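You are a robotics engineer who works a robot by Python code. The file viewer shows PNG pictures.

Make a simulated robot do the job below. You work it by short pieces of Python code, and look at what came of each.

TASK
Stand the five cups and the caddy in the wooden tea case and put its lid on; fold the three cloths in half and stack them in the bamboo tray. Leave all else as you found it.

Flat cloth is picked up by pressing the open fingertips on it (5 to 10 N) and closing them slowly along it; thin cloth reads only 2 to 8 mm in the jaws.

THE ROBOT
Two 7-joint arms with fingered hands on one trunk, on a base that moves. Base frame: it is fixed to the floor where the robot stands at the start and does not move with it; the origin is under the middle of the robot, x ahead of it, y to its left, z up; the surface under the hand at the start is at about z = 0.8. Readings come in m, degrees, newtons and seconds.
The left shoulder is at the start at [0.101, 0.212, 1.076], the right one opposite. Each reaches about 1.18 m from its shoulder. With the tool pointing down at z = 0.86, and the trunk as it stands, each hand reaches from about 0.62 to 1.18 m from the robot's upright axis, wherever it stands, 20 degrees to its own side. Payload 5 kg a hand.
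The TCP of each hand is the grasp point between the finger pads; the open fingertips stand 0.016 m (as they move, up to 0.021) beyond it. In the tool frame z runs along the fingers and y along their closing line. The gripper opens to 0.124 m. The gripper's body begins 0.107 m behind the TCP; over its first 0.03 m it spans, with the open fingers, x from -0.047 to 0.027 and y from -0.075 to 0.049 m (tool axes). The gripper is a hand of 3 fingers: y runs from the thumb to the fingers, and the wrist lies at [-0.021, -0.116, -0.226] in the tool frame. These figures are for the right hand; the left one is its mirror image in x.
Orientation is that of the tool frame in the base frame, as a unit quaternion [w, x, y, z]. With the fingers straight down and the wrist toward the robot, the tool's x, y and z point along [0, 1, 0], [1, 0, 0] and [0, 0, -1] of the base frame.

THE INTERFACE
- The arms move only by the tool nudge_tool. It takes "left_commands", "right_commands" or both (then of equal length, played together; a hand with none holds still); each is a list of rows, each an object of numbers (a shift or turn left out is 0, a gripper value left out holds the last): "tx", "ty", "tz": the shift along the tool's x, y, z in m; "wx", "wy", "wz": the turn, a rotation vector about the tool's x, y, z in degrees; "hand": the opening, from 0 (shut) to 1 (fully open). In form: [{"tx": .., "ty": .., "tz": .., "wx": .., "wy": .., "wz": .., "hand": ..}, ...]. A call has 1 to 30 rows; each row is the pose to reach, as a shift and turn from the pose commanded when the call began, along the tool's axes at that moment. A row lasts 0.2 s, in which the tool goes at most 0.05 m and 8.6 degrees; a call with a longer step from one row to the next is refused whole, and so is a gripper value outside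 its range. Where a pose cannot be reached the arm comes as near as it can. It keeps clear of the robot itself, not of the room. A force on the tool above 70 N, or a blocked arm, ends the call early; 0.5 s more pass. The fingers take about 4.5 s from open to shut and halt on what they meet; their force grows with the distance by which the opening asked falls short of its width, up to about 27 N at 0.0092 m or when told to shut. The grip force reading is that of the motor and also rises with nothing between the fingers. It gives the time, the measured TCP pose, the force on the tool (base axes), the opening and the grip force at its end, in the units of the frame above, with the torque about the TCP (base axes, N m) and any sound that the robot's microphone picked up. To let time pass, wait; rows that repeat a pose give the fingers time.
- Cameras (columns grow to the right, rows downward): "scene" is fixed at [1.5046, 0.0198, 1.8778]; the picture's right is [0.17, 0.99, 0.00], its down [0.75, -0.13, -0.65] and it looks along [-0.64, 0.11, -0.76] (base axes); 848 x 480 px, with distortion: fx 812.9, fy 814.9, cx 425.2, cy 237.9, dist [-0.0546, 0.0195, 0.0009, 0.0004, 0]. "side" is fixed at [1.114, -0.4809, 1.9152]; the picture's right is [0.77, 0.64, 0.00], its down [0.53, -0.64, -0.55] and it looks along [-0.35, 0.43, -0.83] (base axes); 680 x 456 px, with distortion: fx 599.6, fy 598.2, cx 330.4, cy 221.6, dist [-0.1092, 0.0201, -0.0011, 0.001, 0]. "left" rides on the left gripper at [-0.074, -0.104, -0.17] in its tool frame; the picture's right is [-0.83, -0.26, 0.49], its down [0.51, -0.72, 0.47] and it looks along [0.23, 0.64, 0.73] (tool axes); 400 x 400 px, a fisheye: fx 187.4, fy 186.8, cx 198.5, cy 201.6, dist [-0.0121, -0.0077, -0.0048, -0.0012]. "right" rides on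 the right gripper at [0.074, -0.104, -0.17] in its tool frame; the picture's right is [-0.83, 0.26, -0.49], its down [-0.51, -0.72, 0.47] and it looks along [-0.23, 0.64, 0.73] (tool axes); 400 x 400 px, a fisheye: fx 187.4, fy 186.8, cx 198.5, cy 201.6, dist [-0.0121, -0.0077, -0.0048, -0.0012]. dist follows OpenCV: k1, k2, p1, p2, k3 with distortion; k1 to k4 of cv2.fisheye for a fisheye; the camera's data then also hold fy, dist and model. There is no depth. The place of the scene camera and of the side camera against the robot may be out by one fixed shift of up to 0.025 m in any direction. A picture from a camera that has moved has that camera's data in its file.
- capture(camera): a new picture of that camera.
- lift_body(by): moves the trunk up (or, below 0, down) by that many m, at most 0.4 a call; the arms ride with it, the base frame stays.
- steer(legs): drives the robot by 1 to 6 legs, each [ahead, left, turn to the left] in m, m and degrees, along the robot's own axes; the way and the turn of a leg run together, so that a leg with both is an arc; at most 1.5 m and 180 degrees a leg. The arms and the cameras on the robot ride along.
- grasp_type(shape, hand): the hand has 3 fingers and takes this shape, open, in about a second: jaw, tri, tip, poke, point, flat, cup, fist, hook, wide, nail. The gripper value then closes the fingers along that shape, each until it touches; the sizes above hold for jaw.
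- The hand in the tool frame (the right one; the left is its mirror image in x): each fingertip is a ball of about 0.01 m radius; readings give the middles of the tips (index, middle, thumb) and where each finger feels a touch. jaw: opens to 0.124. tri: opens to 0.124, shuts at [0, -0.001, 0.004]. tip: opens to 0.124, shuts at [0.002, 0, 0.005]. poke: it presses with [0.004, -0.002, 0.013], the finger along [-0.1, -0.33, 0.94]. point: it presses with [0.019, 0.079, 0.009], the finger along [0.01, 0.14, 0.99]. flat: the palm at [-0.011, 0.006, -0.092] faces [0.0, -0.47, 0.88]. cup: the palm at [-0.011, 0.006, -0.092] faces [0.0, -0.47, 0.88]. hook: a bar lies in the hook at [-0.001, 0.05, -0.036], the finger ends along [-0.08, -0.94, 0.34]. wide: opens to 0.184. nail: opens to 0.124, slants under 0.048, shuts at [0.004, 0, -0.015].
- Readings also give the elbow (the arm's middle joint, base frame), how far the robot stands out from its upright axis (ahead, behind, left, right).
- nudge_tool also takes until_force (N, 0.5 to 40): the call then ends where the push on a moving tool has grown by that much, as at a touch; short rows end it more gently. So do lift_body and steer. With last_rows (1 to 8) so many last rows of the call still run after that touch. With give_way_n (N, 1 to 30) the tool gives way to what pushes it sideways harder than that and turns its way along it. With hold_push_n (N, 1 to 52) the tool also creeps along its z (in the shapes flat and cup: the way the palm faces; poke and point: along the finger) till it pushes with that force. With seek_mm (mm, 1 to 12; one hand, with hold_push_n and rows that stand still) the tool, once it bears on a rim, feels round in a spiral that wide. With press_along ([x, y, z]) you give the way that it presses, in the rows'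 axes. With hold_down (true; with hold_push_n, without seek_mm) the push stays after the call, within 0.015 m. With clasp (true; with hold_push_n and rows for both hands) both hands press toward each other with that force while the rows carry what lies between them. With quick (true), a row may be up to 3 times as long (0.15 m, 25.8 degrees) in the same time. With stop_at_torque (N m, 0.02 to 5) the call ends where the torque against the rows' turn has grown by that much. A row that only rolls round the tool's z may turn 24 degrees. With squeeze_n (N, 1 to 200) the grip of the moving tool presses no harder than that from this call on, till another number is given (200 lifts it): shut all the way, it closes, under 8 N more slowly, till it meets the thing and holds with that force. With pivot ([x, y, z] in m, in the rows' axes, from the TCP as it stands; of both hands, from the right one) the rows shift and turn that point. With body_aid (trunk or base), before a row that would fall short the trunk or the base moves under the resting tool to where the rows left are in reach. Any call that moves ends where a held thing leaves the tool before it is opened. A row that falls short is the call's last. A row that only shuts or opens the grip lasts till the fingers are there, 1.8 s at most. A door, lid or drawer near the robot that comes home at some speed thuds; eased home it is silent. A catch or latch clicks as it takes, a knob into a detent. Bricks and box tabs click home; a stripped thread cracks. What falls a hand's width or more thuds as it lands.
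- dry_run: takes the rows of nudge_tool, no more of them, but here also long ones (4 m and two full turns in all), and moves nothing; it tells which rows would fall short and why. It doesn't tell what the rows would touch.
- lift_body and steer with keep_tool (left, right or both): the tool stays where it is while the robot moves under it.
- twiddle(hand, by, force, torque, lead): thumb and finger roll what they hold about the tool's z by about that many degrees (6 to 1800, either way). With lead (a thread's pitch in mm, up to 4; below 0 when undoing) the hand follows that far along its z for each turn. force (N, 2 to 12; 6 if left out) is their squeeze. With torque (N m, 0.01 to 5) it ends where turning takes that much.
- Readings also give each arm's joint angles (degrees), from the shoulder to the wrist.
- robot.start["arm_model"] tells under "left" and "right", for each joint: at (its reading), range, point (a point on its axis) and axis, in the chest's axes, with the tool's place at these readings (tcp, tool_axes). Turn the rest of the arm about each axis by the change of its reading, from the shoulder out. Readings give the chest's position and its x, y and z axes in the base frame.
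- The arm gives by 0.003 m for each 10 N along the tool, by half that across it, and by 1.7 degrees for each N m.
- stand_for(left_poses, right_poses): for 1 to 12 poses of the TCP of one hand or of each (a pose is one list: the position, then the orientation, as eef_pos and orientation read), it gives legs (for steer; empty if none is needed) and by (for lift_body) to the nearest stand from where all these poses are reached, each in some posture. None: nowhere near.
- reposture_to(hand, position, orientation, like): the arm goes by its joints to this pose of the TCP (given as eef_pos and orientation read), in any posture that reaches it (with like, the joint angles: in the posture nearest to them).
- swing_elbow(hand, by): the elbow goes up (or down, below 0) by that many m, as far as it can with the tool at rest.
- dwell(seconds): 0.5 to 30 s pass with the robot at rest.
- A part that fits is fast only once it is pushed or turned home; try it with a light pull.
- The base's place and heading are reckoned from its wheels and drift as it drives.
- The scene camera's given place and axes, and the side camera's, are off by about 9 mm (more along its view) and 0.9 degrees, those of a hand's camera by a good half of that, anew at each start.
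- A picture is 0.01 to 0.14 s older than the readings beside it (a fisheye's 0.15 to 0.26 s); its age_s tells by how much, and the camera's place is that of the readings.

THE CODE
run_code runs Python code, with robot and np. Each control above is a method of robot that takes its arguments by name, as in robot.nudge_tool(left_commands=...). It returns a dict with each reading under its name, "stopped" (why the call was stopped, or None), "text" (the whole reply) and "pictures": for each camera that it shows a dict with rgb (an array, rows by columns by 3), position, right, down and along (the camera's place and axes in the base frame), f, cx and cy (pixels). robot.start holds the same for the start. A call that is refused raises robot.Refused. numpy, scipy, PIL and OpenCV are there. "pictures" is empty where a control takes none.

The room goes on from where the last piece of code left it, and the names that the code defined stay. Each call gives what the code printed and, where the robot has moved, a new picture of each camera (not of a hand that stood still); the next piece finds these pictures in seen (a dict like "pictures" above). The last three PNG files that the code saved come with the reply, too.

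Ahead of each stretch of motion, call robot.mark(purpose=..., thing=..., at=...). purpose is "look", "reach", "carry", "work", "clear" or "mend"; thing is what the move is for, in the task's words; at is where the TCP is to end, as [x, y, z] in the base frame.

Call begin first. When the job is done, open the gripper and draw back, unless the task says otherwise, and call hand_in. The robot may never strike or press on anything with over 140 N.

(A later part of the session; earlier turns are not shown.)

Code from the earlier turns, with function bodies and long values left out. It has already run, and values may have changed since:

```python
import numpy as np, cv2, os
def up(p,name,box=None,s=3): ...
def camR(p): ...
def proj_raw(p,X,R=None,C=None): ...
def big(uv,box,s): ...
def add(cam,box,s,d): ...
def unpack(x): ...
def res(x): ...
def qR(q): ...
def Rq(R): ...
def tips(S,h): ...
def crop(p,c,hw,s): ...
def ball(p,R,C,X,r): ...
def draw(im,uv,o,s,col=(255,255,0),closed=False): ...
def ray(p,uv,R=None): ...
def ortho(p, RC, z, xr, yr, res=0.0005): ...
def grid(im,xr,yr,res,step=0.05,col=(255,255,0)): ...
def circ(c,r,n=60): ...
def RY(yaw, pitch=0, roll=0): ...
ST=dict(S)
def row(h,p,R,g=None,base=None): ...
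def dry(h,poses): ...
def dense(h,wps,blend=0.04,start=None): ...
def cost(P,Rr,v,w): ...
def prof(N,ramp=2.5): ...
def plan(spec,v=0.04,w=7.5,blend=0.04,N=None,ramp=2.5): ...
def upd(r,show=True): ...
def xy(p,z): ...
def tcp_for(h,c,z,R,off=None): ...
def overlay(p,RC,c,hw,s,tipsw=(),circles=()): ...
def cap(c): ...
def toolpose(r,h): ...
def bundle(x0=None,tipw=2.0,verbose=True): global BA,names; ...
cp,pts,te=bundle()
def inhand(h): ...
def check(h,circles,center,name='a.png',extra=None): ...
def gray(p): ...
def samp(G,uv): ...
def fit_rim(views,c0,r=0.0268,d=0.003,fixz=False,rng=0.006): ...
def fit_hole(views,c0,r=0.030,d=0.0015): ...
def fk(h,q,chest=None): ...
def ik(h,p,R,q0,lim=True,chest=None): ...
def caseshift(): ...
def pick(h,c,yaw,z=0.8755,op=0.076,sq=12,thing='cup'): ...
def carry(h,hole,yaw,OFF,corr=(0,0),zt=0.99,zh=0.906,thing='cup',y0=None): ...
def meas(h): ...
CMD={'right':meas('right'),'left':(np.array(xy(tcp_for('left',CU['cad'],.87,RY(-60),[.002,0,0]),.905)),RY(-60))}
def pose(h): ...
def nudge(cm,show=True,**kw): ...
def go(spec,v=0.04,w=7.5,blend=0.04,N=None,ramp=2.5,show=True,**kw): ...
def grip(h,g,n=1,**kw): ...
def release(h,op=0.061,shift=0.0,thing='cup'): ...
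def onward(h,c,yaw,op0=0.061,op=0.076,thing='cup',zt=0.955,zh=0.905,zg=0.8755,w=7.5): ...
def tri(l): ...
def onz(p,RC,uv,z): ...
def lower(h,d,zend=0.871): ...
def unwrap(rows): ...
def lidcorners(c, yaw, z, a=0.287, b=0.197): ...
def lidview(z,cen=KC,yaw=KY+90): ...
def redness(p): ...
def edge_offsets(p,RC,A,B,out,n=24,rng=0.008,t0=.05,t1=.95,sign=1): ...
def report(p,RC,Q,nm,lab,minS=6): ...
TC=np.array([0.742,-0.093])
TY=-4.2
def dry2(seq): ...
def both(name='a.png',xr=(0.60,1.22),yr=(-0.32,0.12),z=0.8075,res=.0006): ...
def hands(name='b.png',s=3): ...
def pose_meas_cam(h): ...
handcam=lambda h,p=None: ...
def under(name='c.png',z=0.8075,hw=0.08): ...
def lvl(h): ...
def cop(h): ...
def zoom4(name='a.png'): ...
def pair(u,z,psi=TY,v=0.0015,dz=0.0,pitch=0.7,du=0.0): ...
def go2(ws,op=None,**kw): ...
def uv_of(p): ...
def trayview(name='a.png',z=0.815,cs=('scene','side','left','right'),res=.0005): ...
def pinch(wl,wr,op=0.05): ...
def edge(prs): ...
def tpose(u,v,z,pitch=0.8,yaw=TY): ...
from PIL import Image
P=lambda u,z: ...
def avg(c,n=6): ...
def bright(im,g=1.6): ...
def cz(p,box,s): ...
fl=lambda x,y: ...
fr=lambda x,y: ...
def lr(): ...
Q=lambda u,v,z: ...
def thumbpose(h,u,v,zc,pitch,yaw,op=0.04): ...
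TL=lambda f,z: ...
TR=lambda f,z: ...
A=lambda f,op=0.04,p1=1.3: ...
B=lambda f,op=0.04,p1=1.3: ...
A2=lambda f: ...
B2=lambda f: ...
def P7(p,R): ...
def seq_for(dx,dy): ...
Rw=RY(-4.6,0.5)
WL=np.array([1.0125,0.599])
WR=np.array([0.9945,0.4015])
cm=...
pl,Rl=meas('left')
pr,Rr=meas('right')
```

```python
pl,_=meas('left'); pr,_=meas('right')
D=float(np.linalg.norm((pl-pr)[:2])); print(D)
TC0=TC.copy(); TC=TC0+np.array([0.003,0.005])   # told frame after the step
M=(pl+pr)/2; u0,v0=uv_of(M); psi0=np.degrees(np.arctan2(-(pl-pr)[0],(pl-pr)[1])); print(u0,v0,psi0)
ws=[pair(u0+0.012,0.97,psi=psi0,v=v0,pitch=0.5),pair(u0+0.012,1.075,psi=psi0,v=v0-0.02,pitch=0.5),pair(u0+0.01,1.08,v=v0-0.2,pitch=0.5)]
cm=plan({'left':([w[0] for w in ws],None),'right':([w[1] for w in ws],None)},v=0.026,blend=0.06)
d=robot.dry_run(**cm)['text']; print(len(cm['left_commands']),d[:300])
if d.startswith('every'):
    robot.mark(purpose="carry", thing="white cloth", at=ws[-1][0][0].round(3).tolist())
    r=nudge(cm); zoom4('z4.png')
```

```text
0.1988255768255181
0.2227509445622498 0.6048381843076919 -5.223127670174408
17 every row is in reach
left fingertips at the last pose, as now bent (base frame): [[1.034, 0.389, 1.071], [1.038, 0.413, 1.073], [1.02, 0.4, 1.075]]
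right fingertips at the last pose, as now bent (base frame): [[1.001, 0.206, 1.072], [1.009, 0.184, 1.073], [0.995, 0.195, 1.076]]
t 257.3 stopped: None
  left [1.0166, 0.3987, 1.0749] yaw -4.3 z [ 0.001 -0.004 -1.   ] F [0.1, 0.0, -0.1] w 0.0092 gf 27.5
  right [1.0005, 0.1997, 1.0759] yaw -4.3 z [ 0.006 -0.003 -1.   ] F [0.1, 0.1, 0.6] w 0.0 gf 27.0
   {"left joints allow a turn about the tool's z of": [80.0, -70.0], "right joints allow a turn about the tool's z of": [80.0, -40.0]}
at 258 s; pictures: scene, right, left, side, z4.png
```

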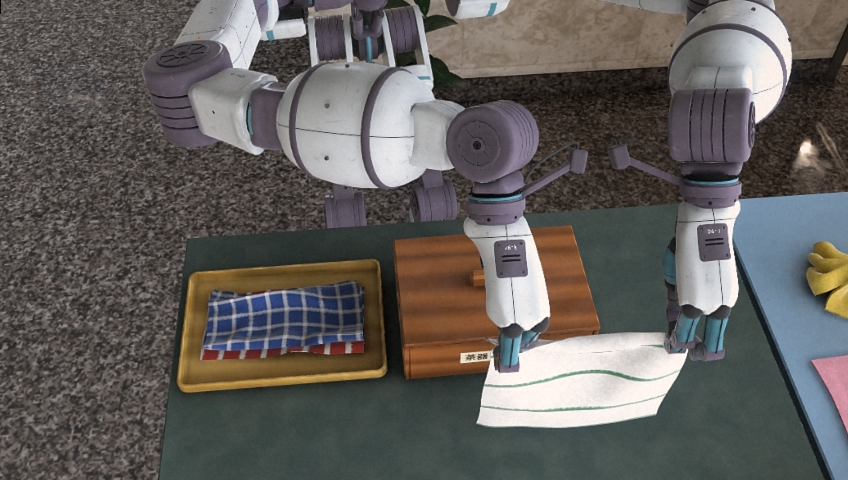

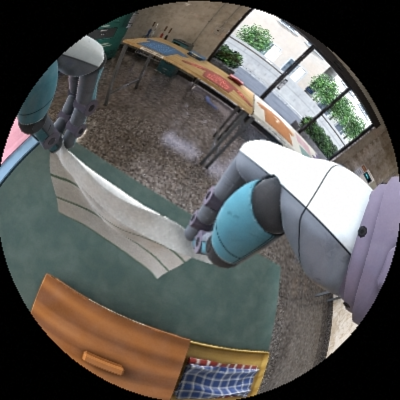

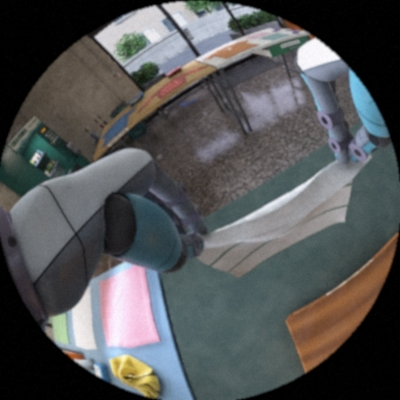

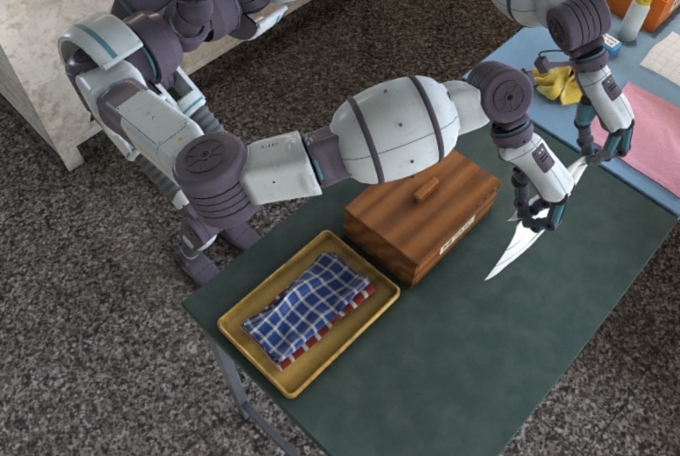

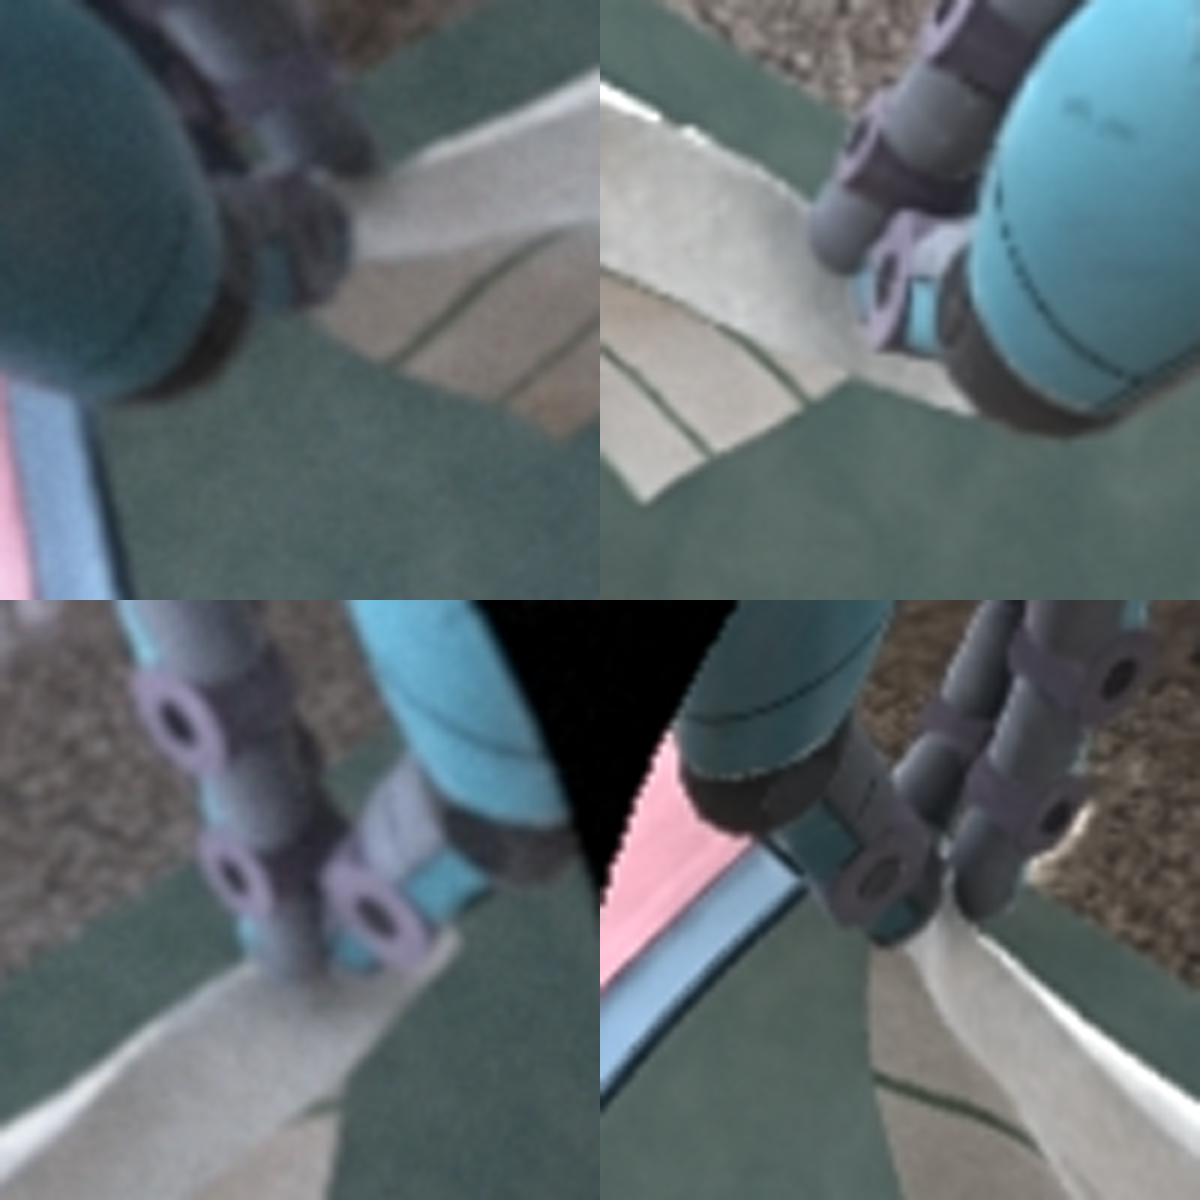

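```python
sc=avg('scene',3); sd=avg('side',3); L=handcam('left'); Rr_=handcam('right')
def TR_(*obs):
    X,e=tri([(p,RC,np.array(uv,float)) for p,RC,uv in obs]); return X,e
S1=(sc,cp['scene']); S2=(sd,cp['side'])
for n,obs in (('BR fixed',[(*S1,(477,423)),(*S2,(485,280))]),('BR hand',[(*L,(344.5,222)),(*Rr_,(158,279))]),('BR all',[(*S1,(477,423)),(*S2,(485,280)),(*Rr_,(158,279))]),
              ('BL hand',[(*L,(238,277.5)),(*Rr_,(58,210))]),('BL mix',[(*S1,(656,414)),(*L,(238,277.5)),(*Rr_,(58,210))])):
    X,e=TR_(*obs); print(n,X.round(4),uv_of(X).round(4),e)
print(uv_of(meas('left')[0]),uv_of(meas('right')[0]))
up(sc,'a.png',box=(450,300,750,450),s=4)
```

```text
BR fixed [0.9857 0.1686 0.8559] [0.2213 0.2735] [array([ 0.1, -0.1]), array([0. , 0.1])]
BR hand [0.9797 0.1777 0.8816] [0.2146 0.2821] [array([-0.1, -0.3]), array([-0.1,  0.2])]
BR all [0.9856 0.1694 0.8548] [0.2211 0.2743] [array([0.5, 0.1]), array([0. , 0.1]), array([0.2, 0.3])]
BL hand [1.0042 0.4082 0.9148] [0.2221 0.5138] [array([-0. , -0.2]), array([-0.1,  0.1])]
BL mix [1.0187 0.4218 0.8644] [0.2356 0.5285] [array([ 2.4, -1.2]), array([-1.2, -0.1]), array([1.8, 1.9])]
[0.23522558 0.50528445] [0.23374322 0.30563973]
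at 258 s; pictures: a.png
```

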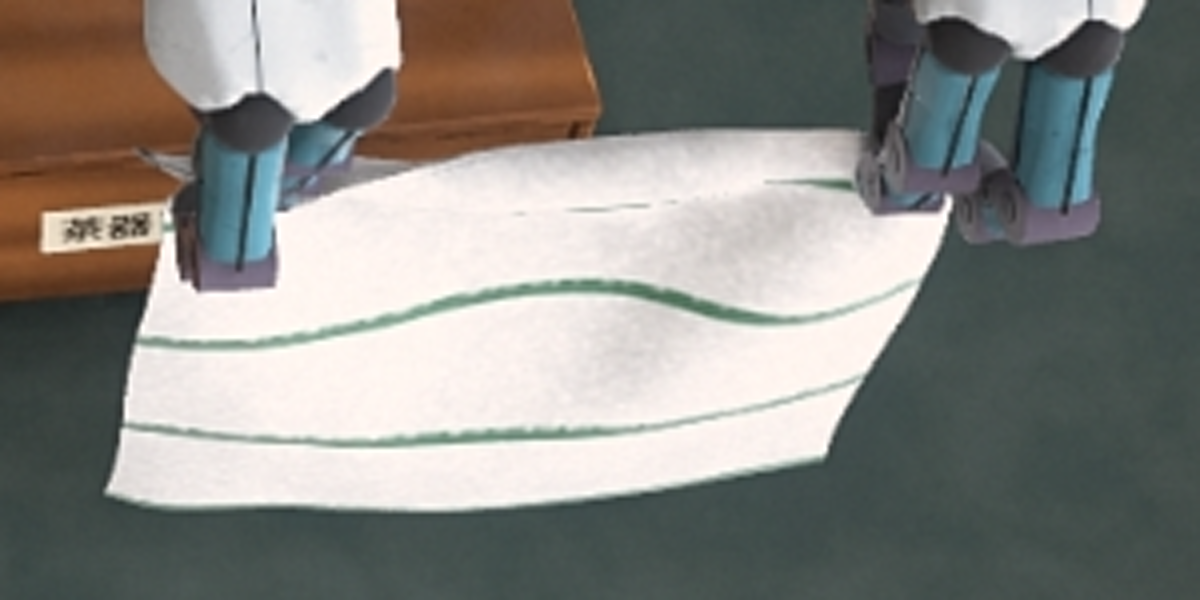

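```python
D=0.204
ws=[pair(0.225,1.085,v=0.004,pitch=0.5),pair(-0.056,1.075,v=0.003,pitch=0.5)]
cm=plan({'left':([w[0] for w in ws],None),'right':([w[1] for w in ws],None)},v=0.028,blend=0.11,ramp=3.5)
d=robot.dry_run(**cm)['text']; print(len(cm['left_commands']),d[:300])
if d.startswith('every'):
    robot.mark(purpose="carry", thing="white cloth", at=ws[-1][0][0].round(3).tolist())
    r=nudge(cm); zoom4('z4.png')
```

```text
26 every row is in reach
left fingertips at the last pose, as now bent (base frame): [[0.717, 0.011, 1.07], [0.721, 0.036, 1.072], [0.703, 0.022, 1.074]]
right fingertips at the last pose, as now bent (base frame): [[0.682, -0.174, 1.069], [0.69, -0.197, 1.07], [0.675, -0.186, 1.073]]
t 263.2 stopped: None
  left [0.7002, 0.0221, 1.0737] yaw -4.1 z [ 0.001 -0.004 -1.   ] F [0.3, -0.1, -0.1] w 0.0092 gf 27.3
  right [0.6815, -0.1814, 1.0728] yaw -4.5 z [ 0.003 -0.006 -1.   ] F [0.0, 0.0, 0.4] w 0.0 gf 27.0
   {"left joints allow a turn about the tool's z of": [230.0, -110.0], "right joints allow a turn about the tool's z of": [60.0, -40.0]}
at 264 s; pictures: scene, right, left, side, z4.png
```

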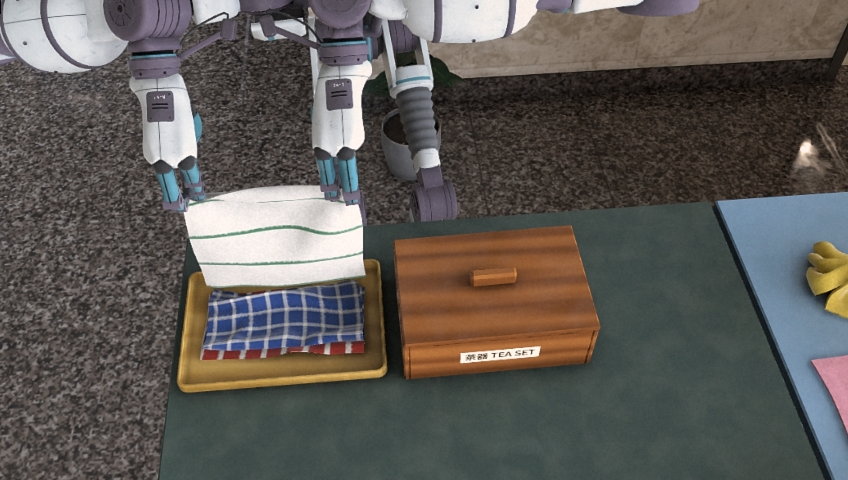

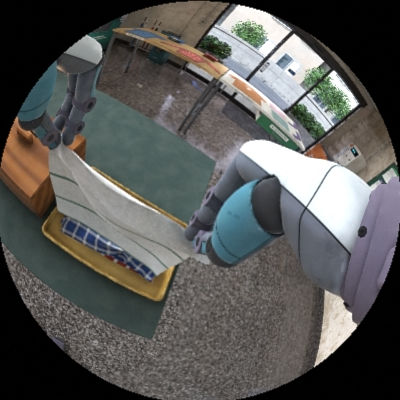

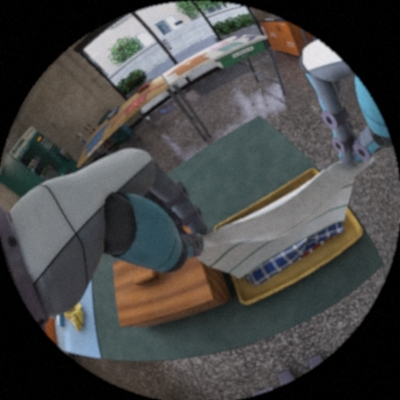

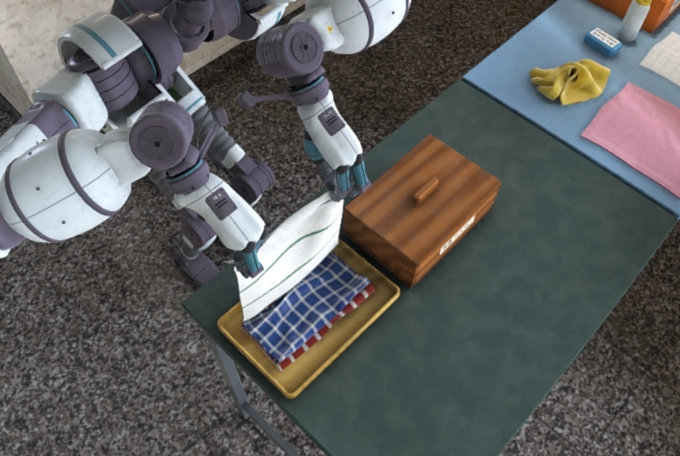

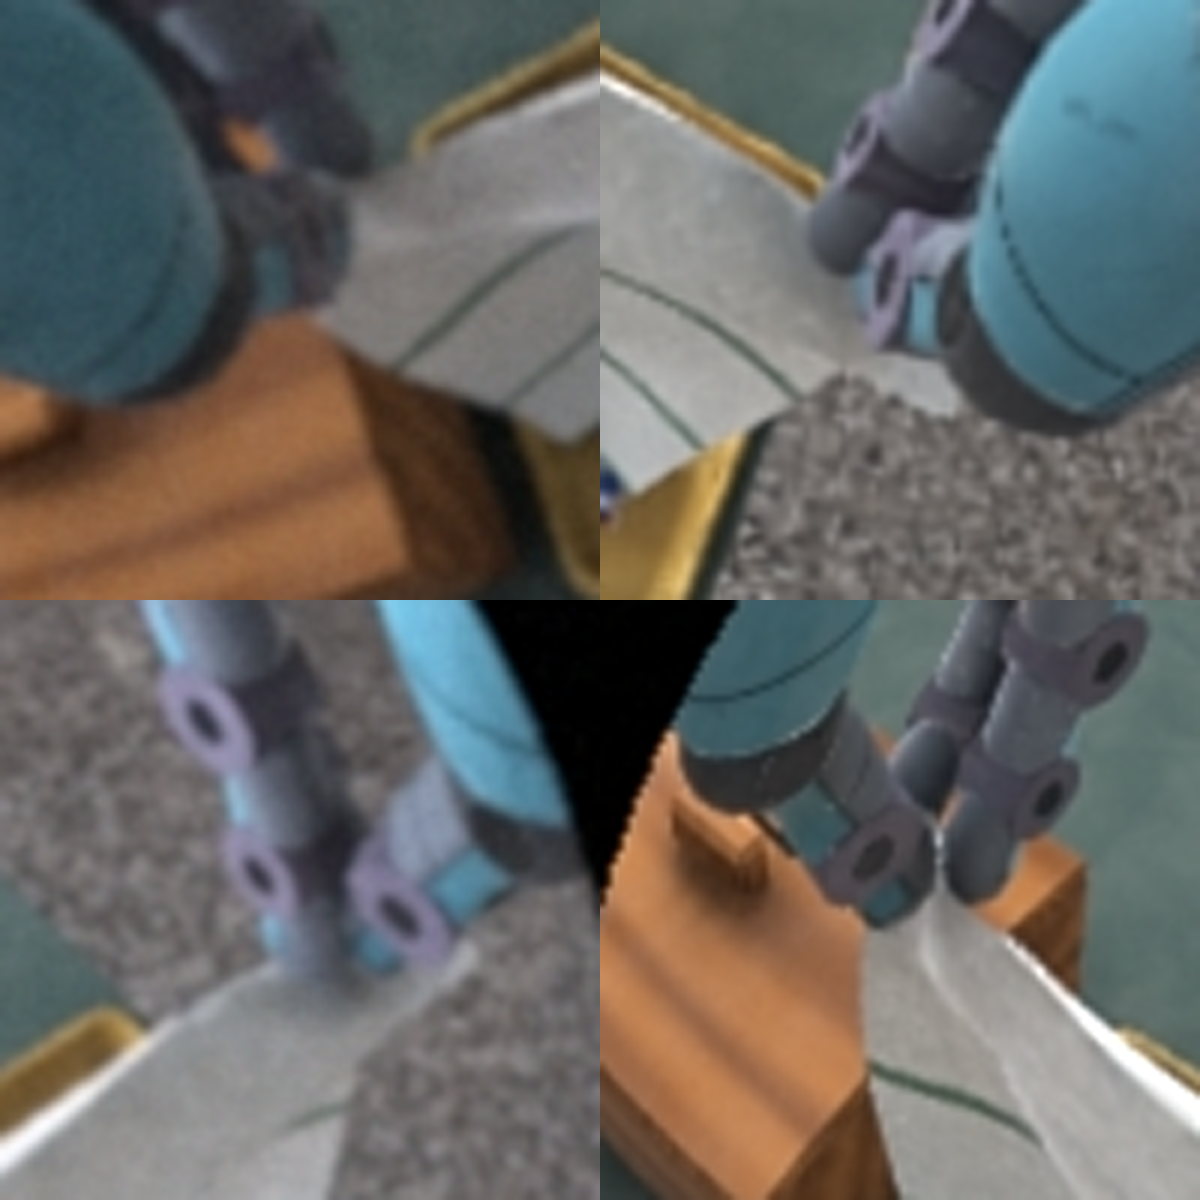

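```python
sc=avg('scene',3); sd=avg('side',3)
a=cv2.resize(sc['rgb'][170:320,165:385],None,fx=5,fy=5,interpolation=cv2.INTER_CUBIC); Image.fromarray(a).save('a.png')
b=cv2.resize(sd['rgb'][180:340,220:380],None,fx=6,fy=6,interpolation=cv2.INTER_CUBIC); Image.fromarray(b).save('b.png')
```

```text
at 264 s; pictures: a.png, b.png
```

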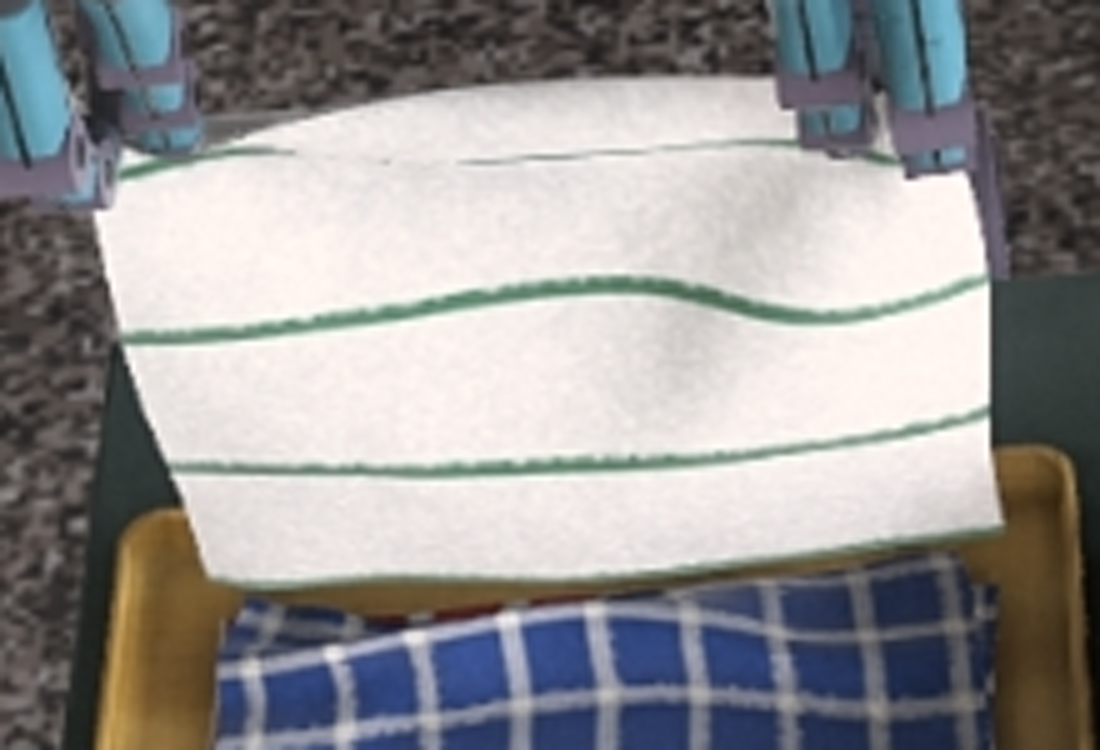

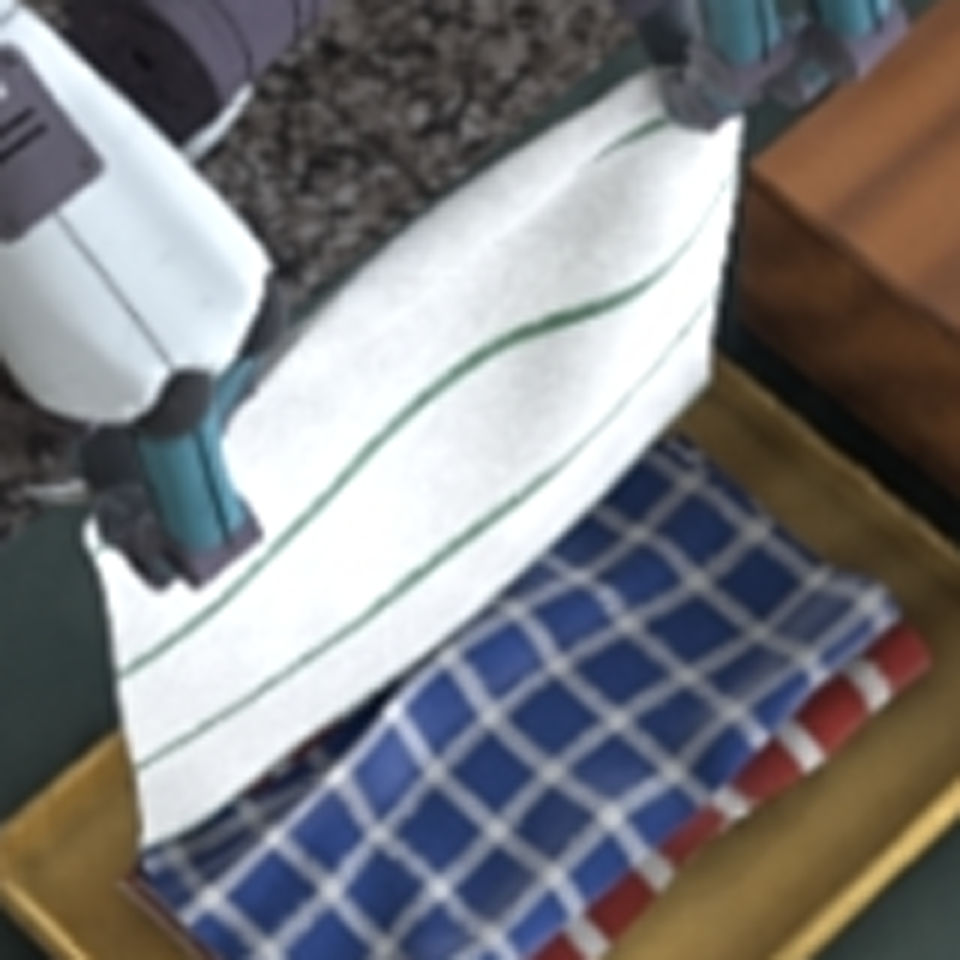

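```python
fa=lambda x,y:(165+x/5-.4,170+y/5-.4); fb=lambda x,y:(220+x/6-.42,180+y/6-.42)
S1=(sc,cp['scene']); S2=(sd,cp['side'])
def uv_true(X):
    a=np.radians(TY); e1=np.array([np.cos(a),np.sin(a)]); e2=np.array([-e1[1],e1[0]]); d=X[:2]-TC0; return np.array([d@e1,d@e2])
for n,a,b in(('BR',(209,578),(143,847)),('BL',(1003,528),(712,383)),('g3R',(171,467),(137,770)),('g2R',(124,338),(120,676)),('g3L',(990,410),(718,295)),('g2L',(990,280),(730,180))):
    X,e=TR_((*S1,fa(*a)),(*S2,fb(*b))); print(n,uv_true(X).round(4),X[2].round(4),e)
print(uv_of(meas('left')[0]),uv_of(meas('right')[0]))
```

```text
BR [-0.0593 -0.1206] 0.8526 [array([ 0., -0.]), array([0., 0.])]
BL [-0.0494  0.1342] 0.858 [array([-0.3,  0.6]), array([-0.1, -0.5])]
g3R [-0.0533 -0.1187] 0.9163 [array([-0.1,  0.2]), array([-0. , -0.2])]
g2R [-0.0502 -0.118 ] 0.9818 [array([-0.,  0.]), array([-0., -0.])]
g3L [-0.0476  0.1333] 0.9184 [array([-0.6,  1.2]), array([-0.1, -1.1])]
g2L [-0.0479  0.1375] 0.9794 [array([-0.4,  0.9]), array([-0.1, -0.8])]
[-0.05274321  0.10652325] [-0.05648902 -0.0977998 ]
at 264 s; pictures: none, as the robot has not moved
```

```python
V0=-0.001
ws=[pair(-0.070,1.062,psi=TY+2.5,v=V0,pitch=0.5),pair(-0.070,1.040,psi=TY+2.5,v=V0,pitch=0.5),pair(-0.045,1.025,psi=TY+2.5,v=V0,pitch=0.5),pair(0.080,0.906,psi=TY+1.5,v=V0,pitch=0.5)]
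cm=plan({'left':([w[0] for w in ws],None),'right':([w[1] for w in ws],None)},v=0.012,blend=0.012)
d=robot.dry_run(**cm)['text']; print(len(cm['left_commands']),d[:30])
if d.startswith('every'):
    robot.mark(purpose="work", thing="white cloth", at=ws[-1][0][0].round(3).tolist())
    r=nudge(cm); trayview('tv.png',z=0.824); lr()
```

```text
23 every row is in reach
left fin
t 269.1 stopped: None
  left [0.8309, 0.0069, 0.9033] yaw -4.2 z [-0.003 -0.003 -1.   ] F [-0.1, -0.3, -0.1] w 0.0092 gf 26.5
  right [0.8192, -0.1973, 0.9036] yaw -4.5 z [ 0.007 -0.005 -1.   ] F [-0.2, 0.4, 0.6] w 0.0 gf 26.8
   {"left joints allow a turn about the tool's z of": [220.0, -130.0], "right joints allow a turn about the tool's z of": [310.0, -30.0]}
at 269 s; pictures: scene, right, left, side, tv.png, l.png, r.png
```

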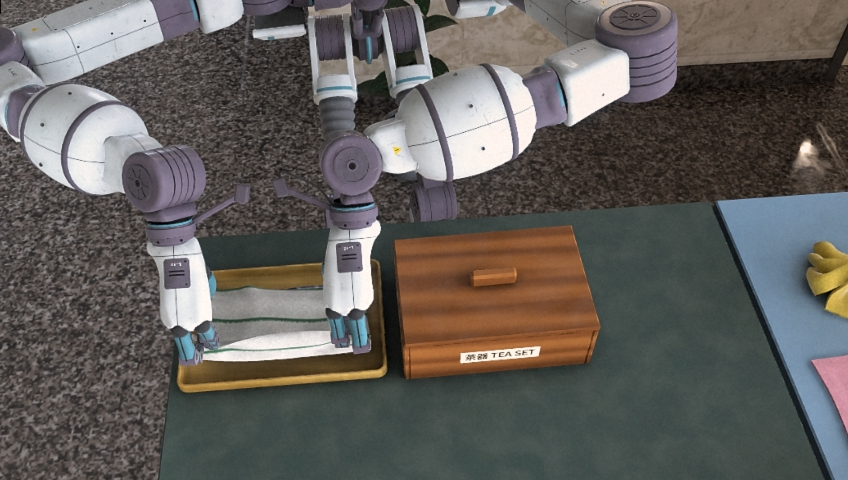

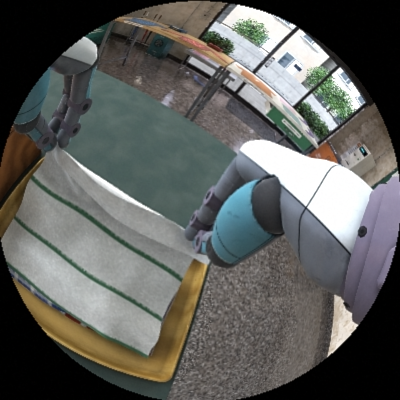

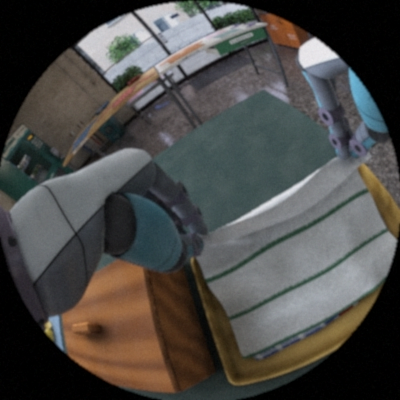

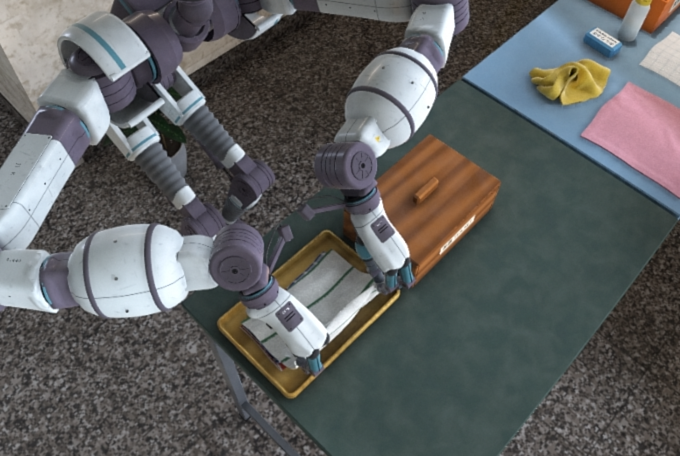

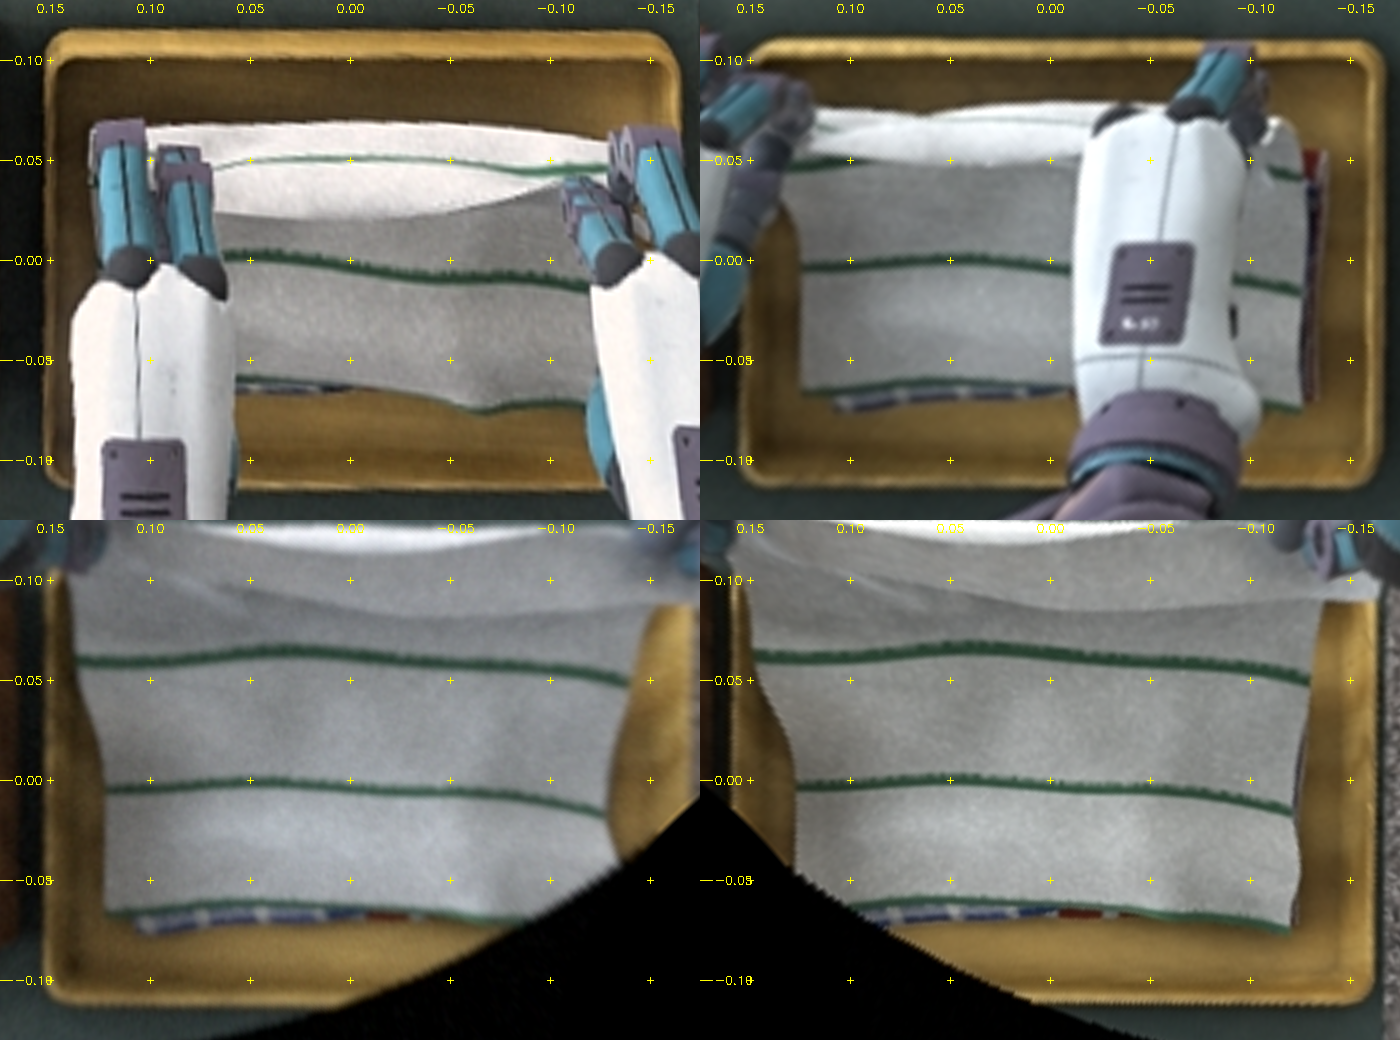

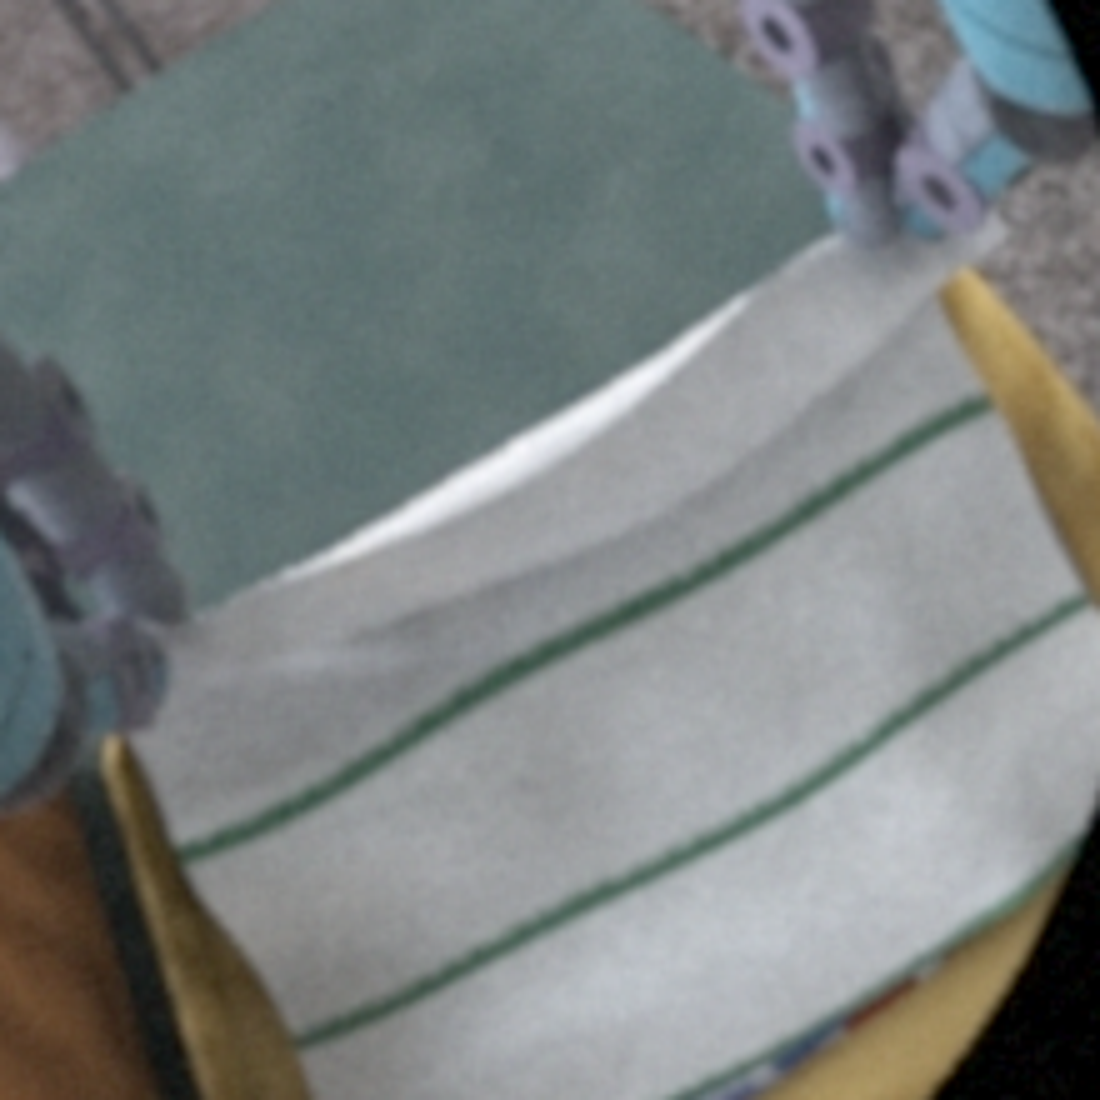

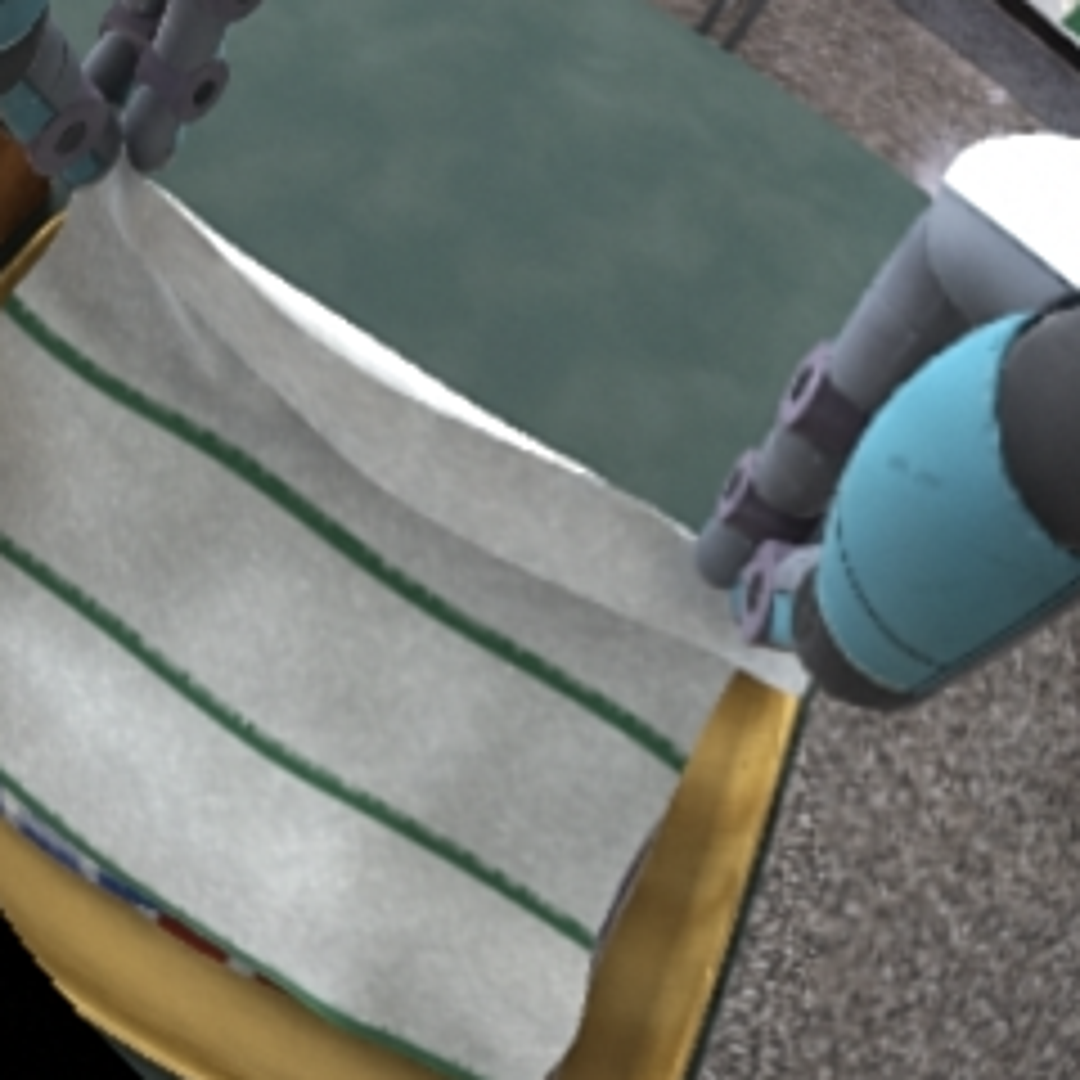

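```python
ws=[pair(0.040,0.908,psi=TY+1,v=V0-0.001,pitch=0.5),pair(-0.010,0.897,psi=TY,v=V0-0.002,pitch=0.5),pair(-0.056,0.886,psi=TY-0.5,v=V0-0.002,pitch=0.5)]
cm=plan({'left':([w[0] for w in ws],None),'right':([w[1] for w in ws],None)},v=0.012,blend=0.025)
d=robot.dry_run(**cm)['text']; print(len(cm['left_commands']),d[:30])
if d.startswith('every'):
    robot.mark(purpose="work", thing="white cloth", at=ws[-1][0][0].round(3).tolist())
    r=nudge(cm); trayview('tv.png',z=0.826); lr()
```

```text
14 every row is in reach
left fin
t 272.7 stopped: None
  left [0.6981, 0.0156, 0.8853] yaw -4.2 z [-0.003 -0.003 -1.   ] F [-0.1, 0.0, -0.1] w 0.0092 gf 27.3
  right [0.6796, -0.1873, 0.8843] yaw -4.5 z [ 0.001 -0.004 -1.   ] F [-0.3, 0.3, 0.6] w 0.0 gf 26.8
   {"left joints allow a turn about the tool's z of": [250.0, -120.0], "right joints allow a turn about the tool's z of": [310.0, -40.0]}
at 273 s; pictures: scene, right, left, side, tv.png, l.png, r.png
```

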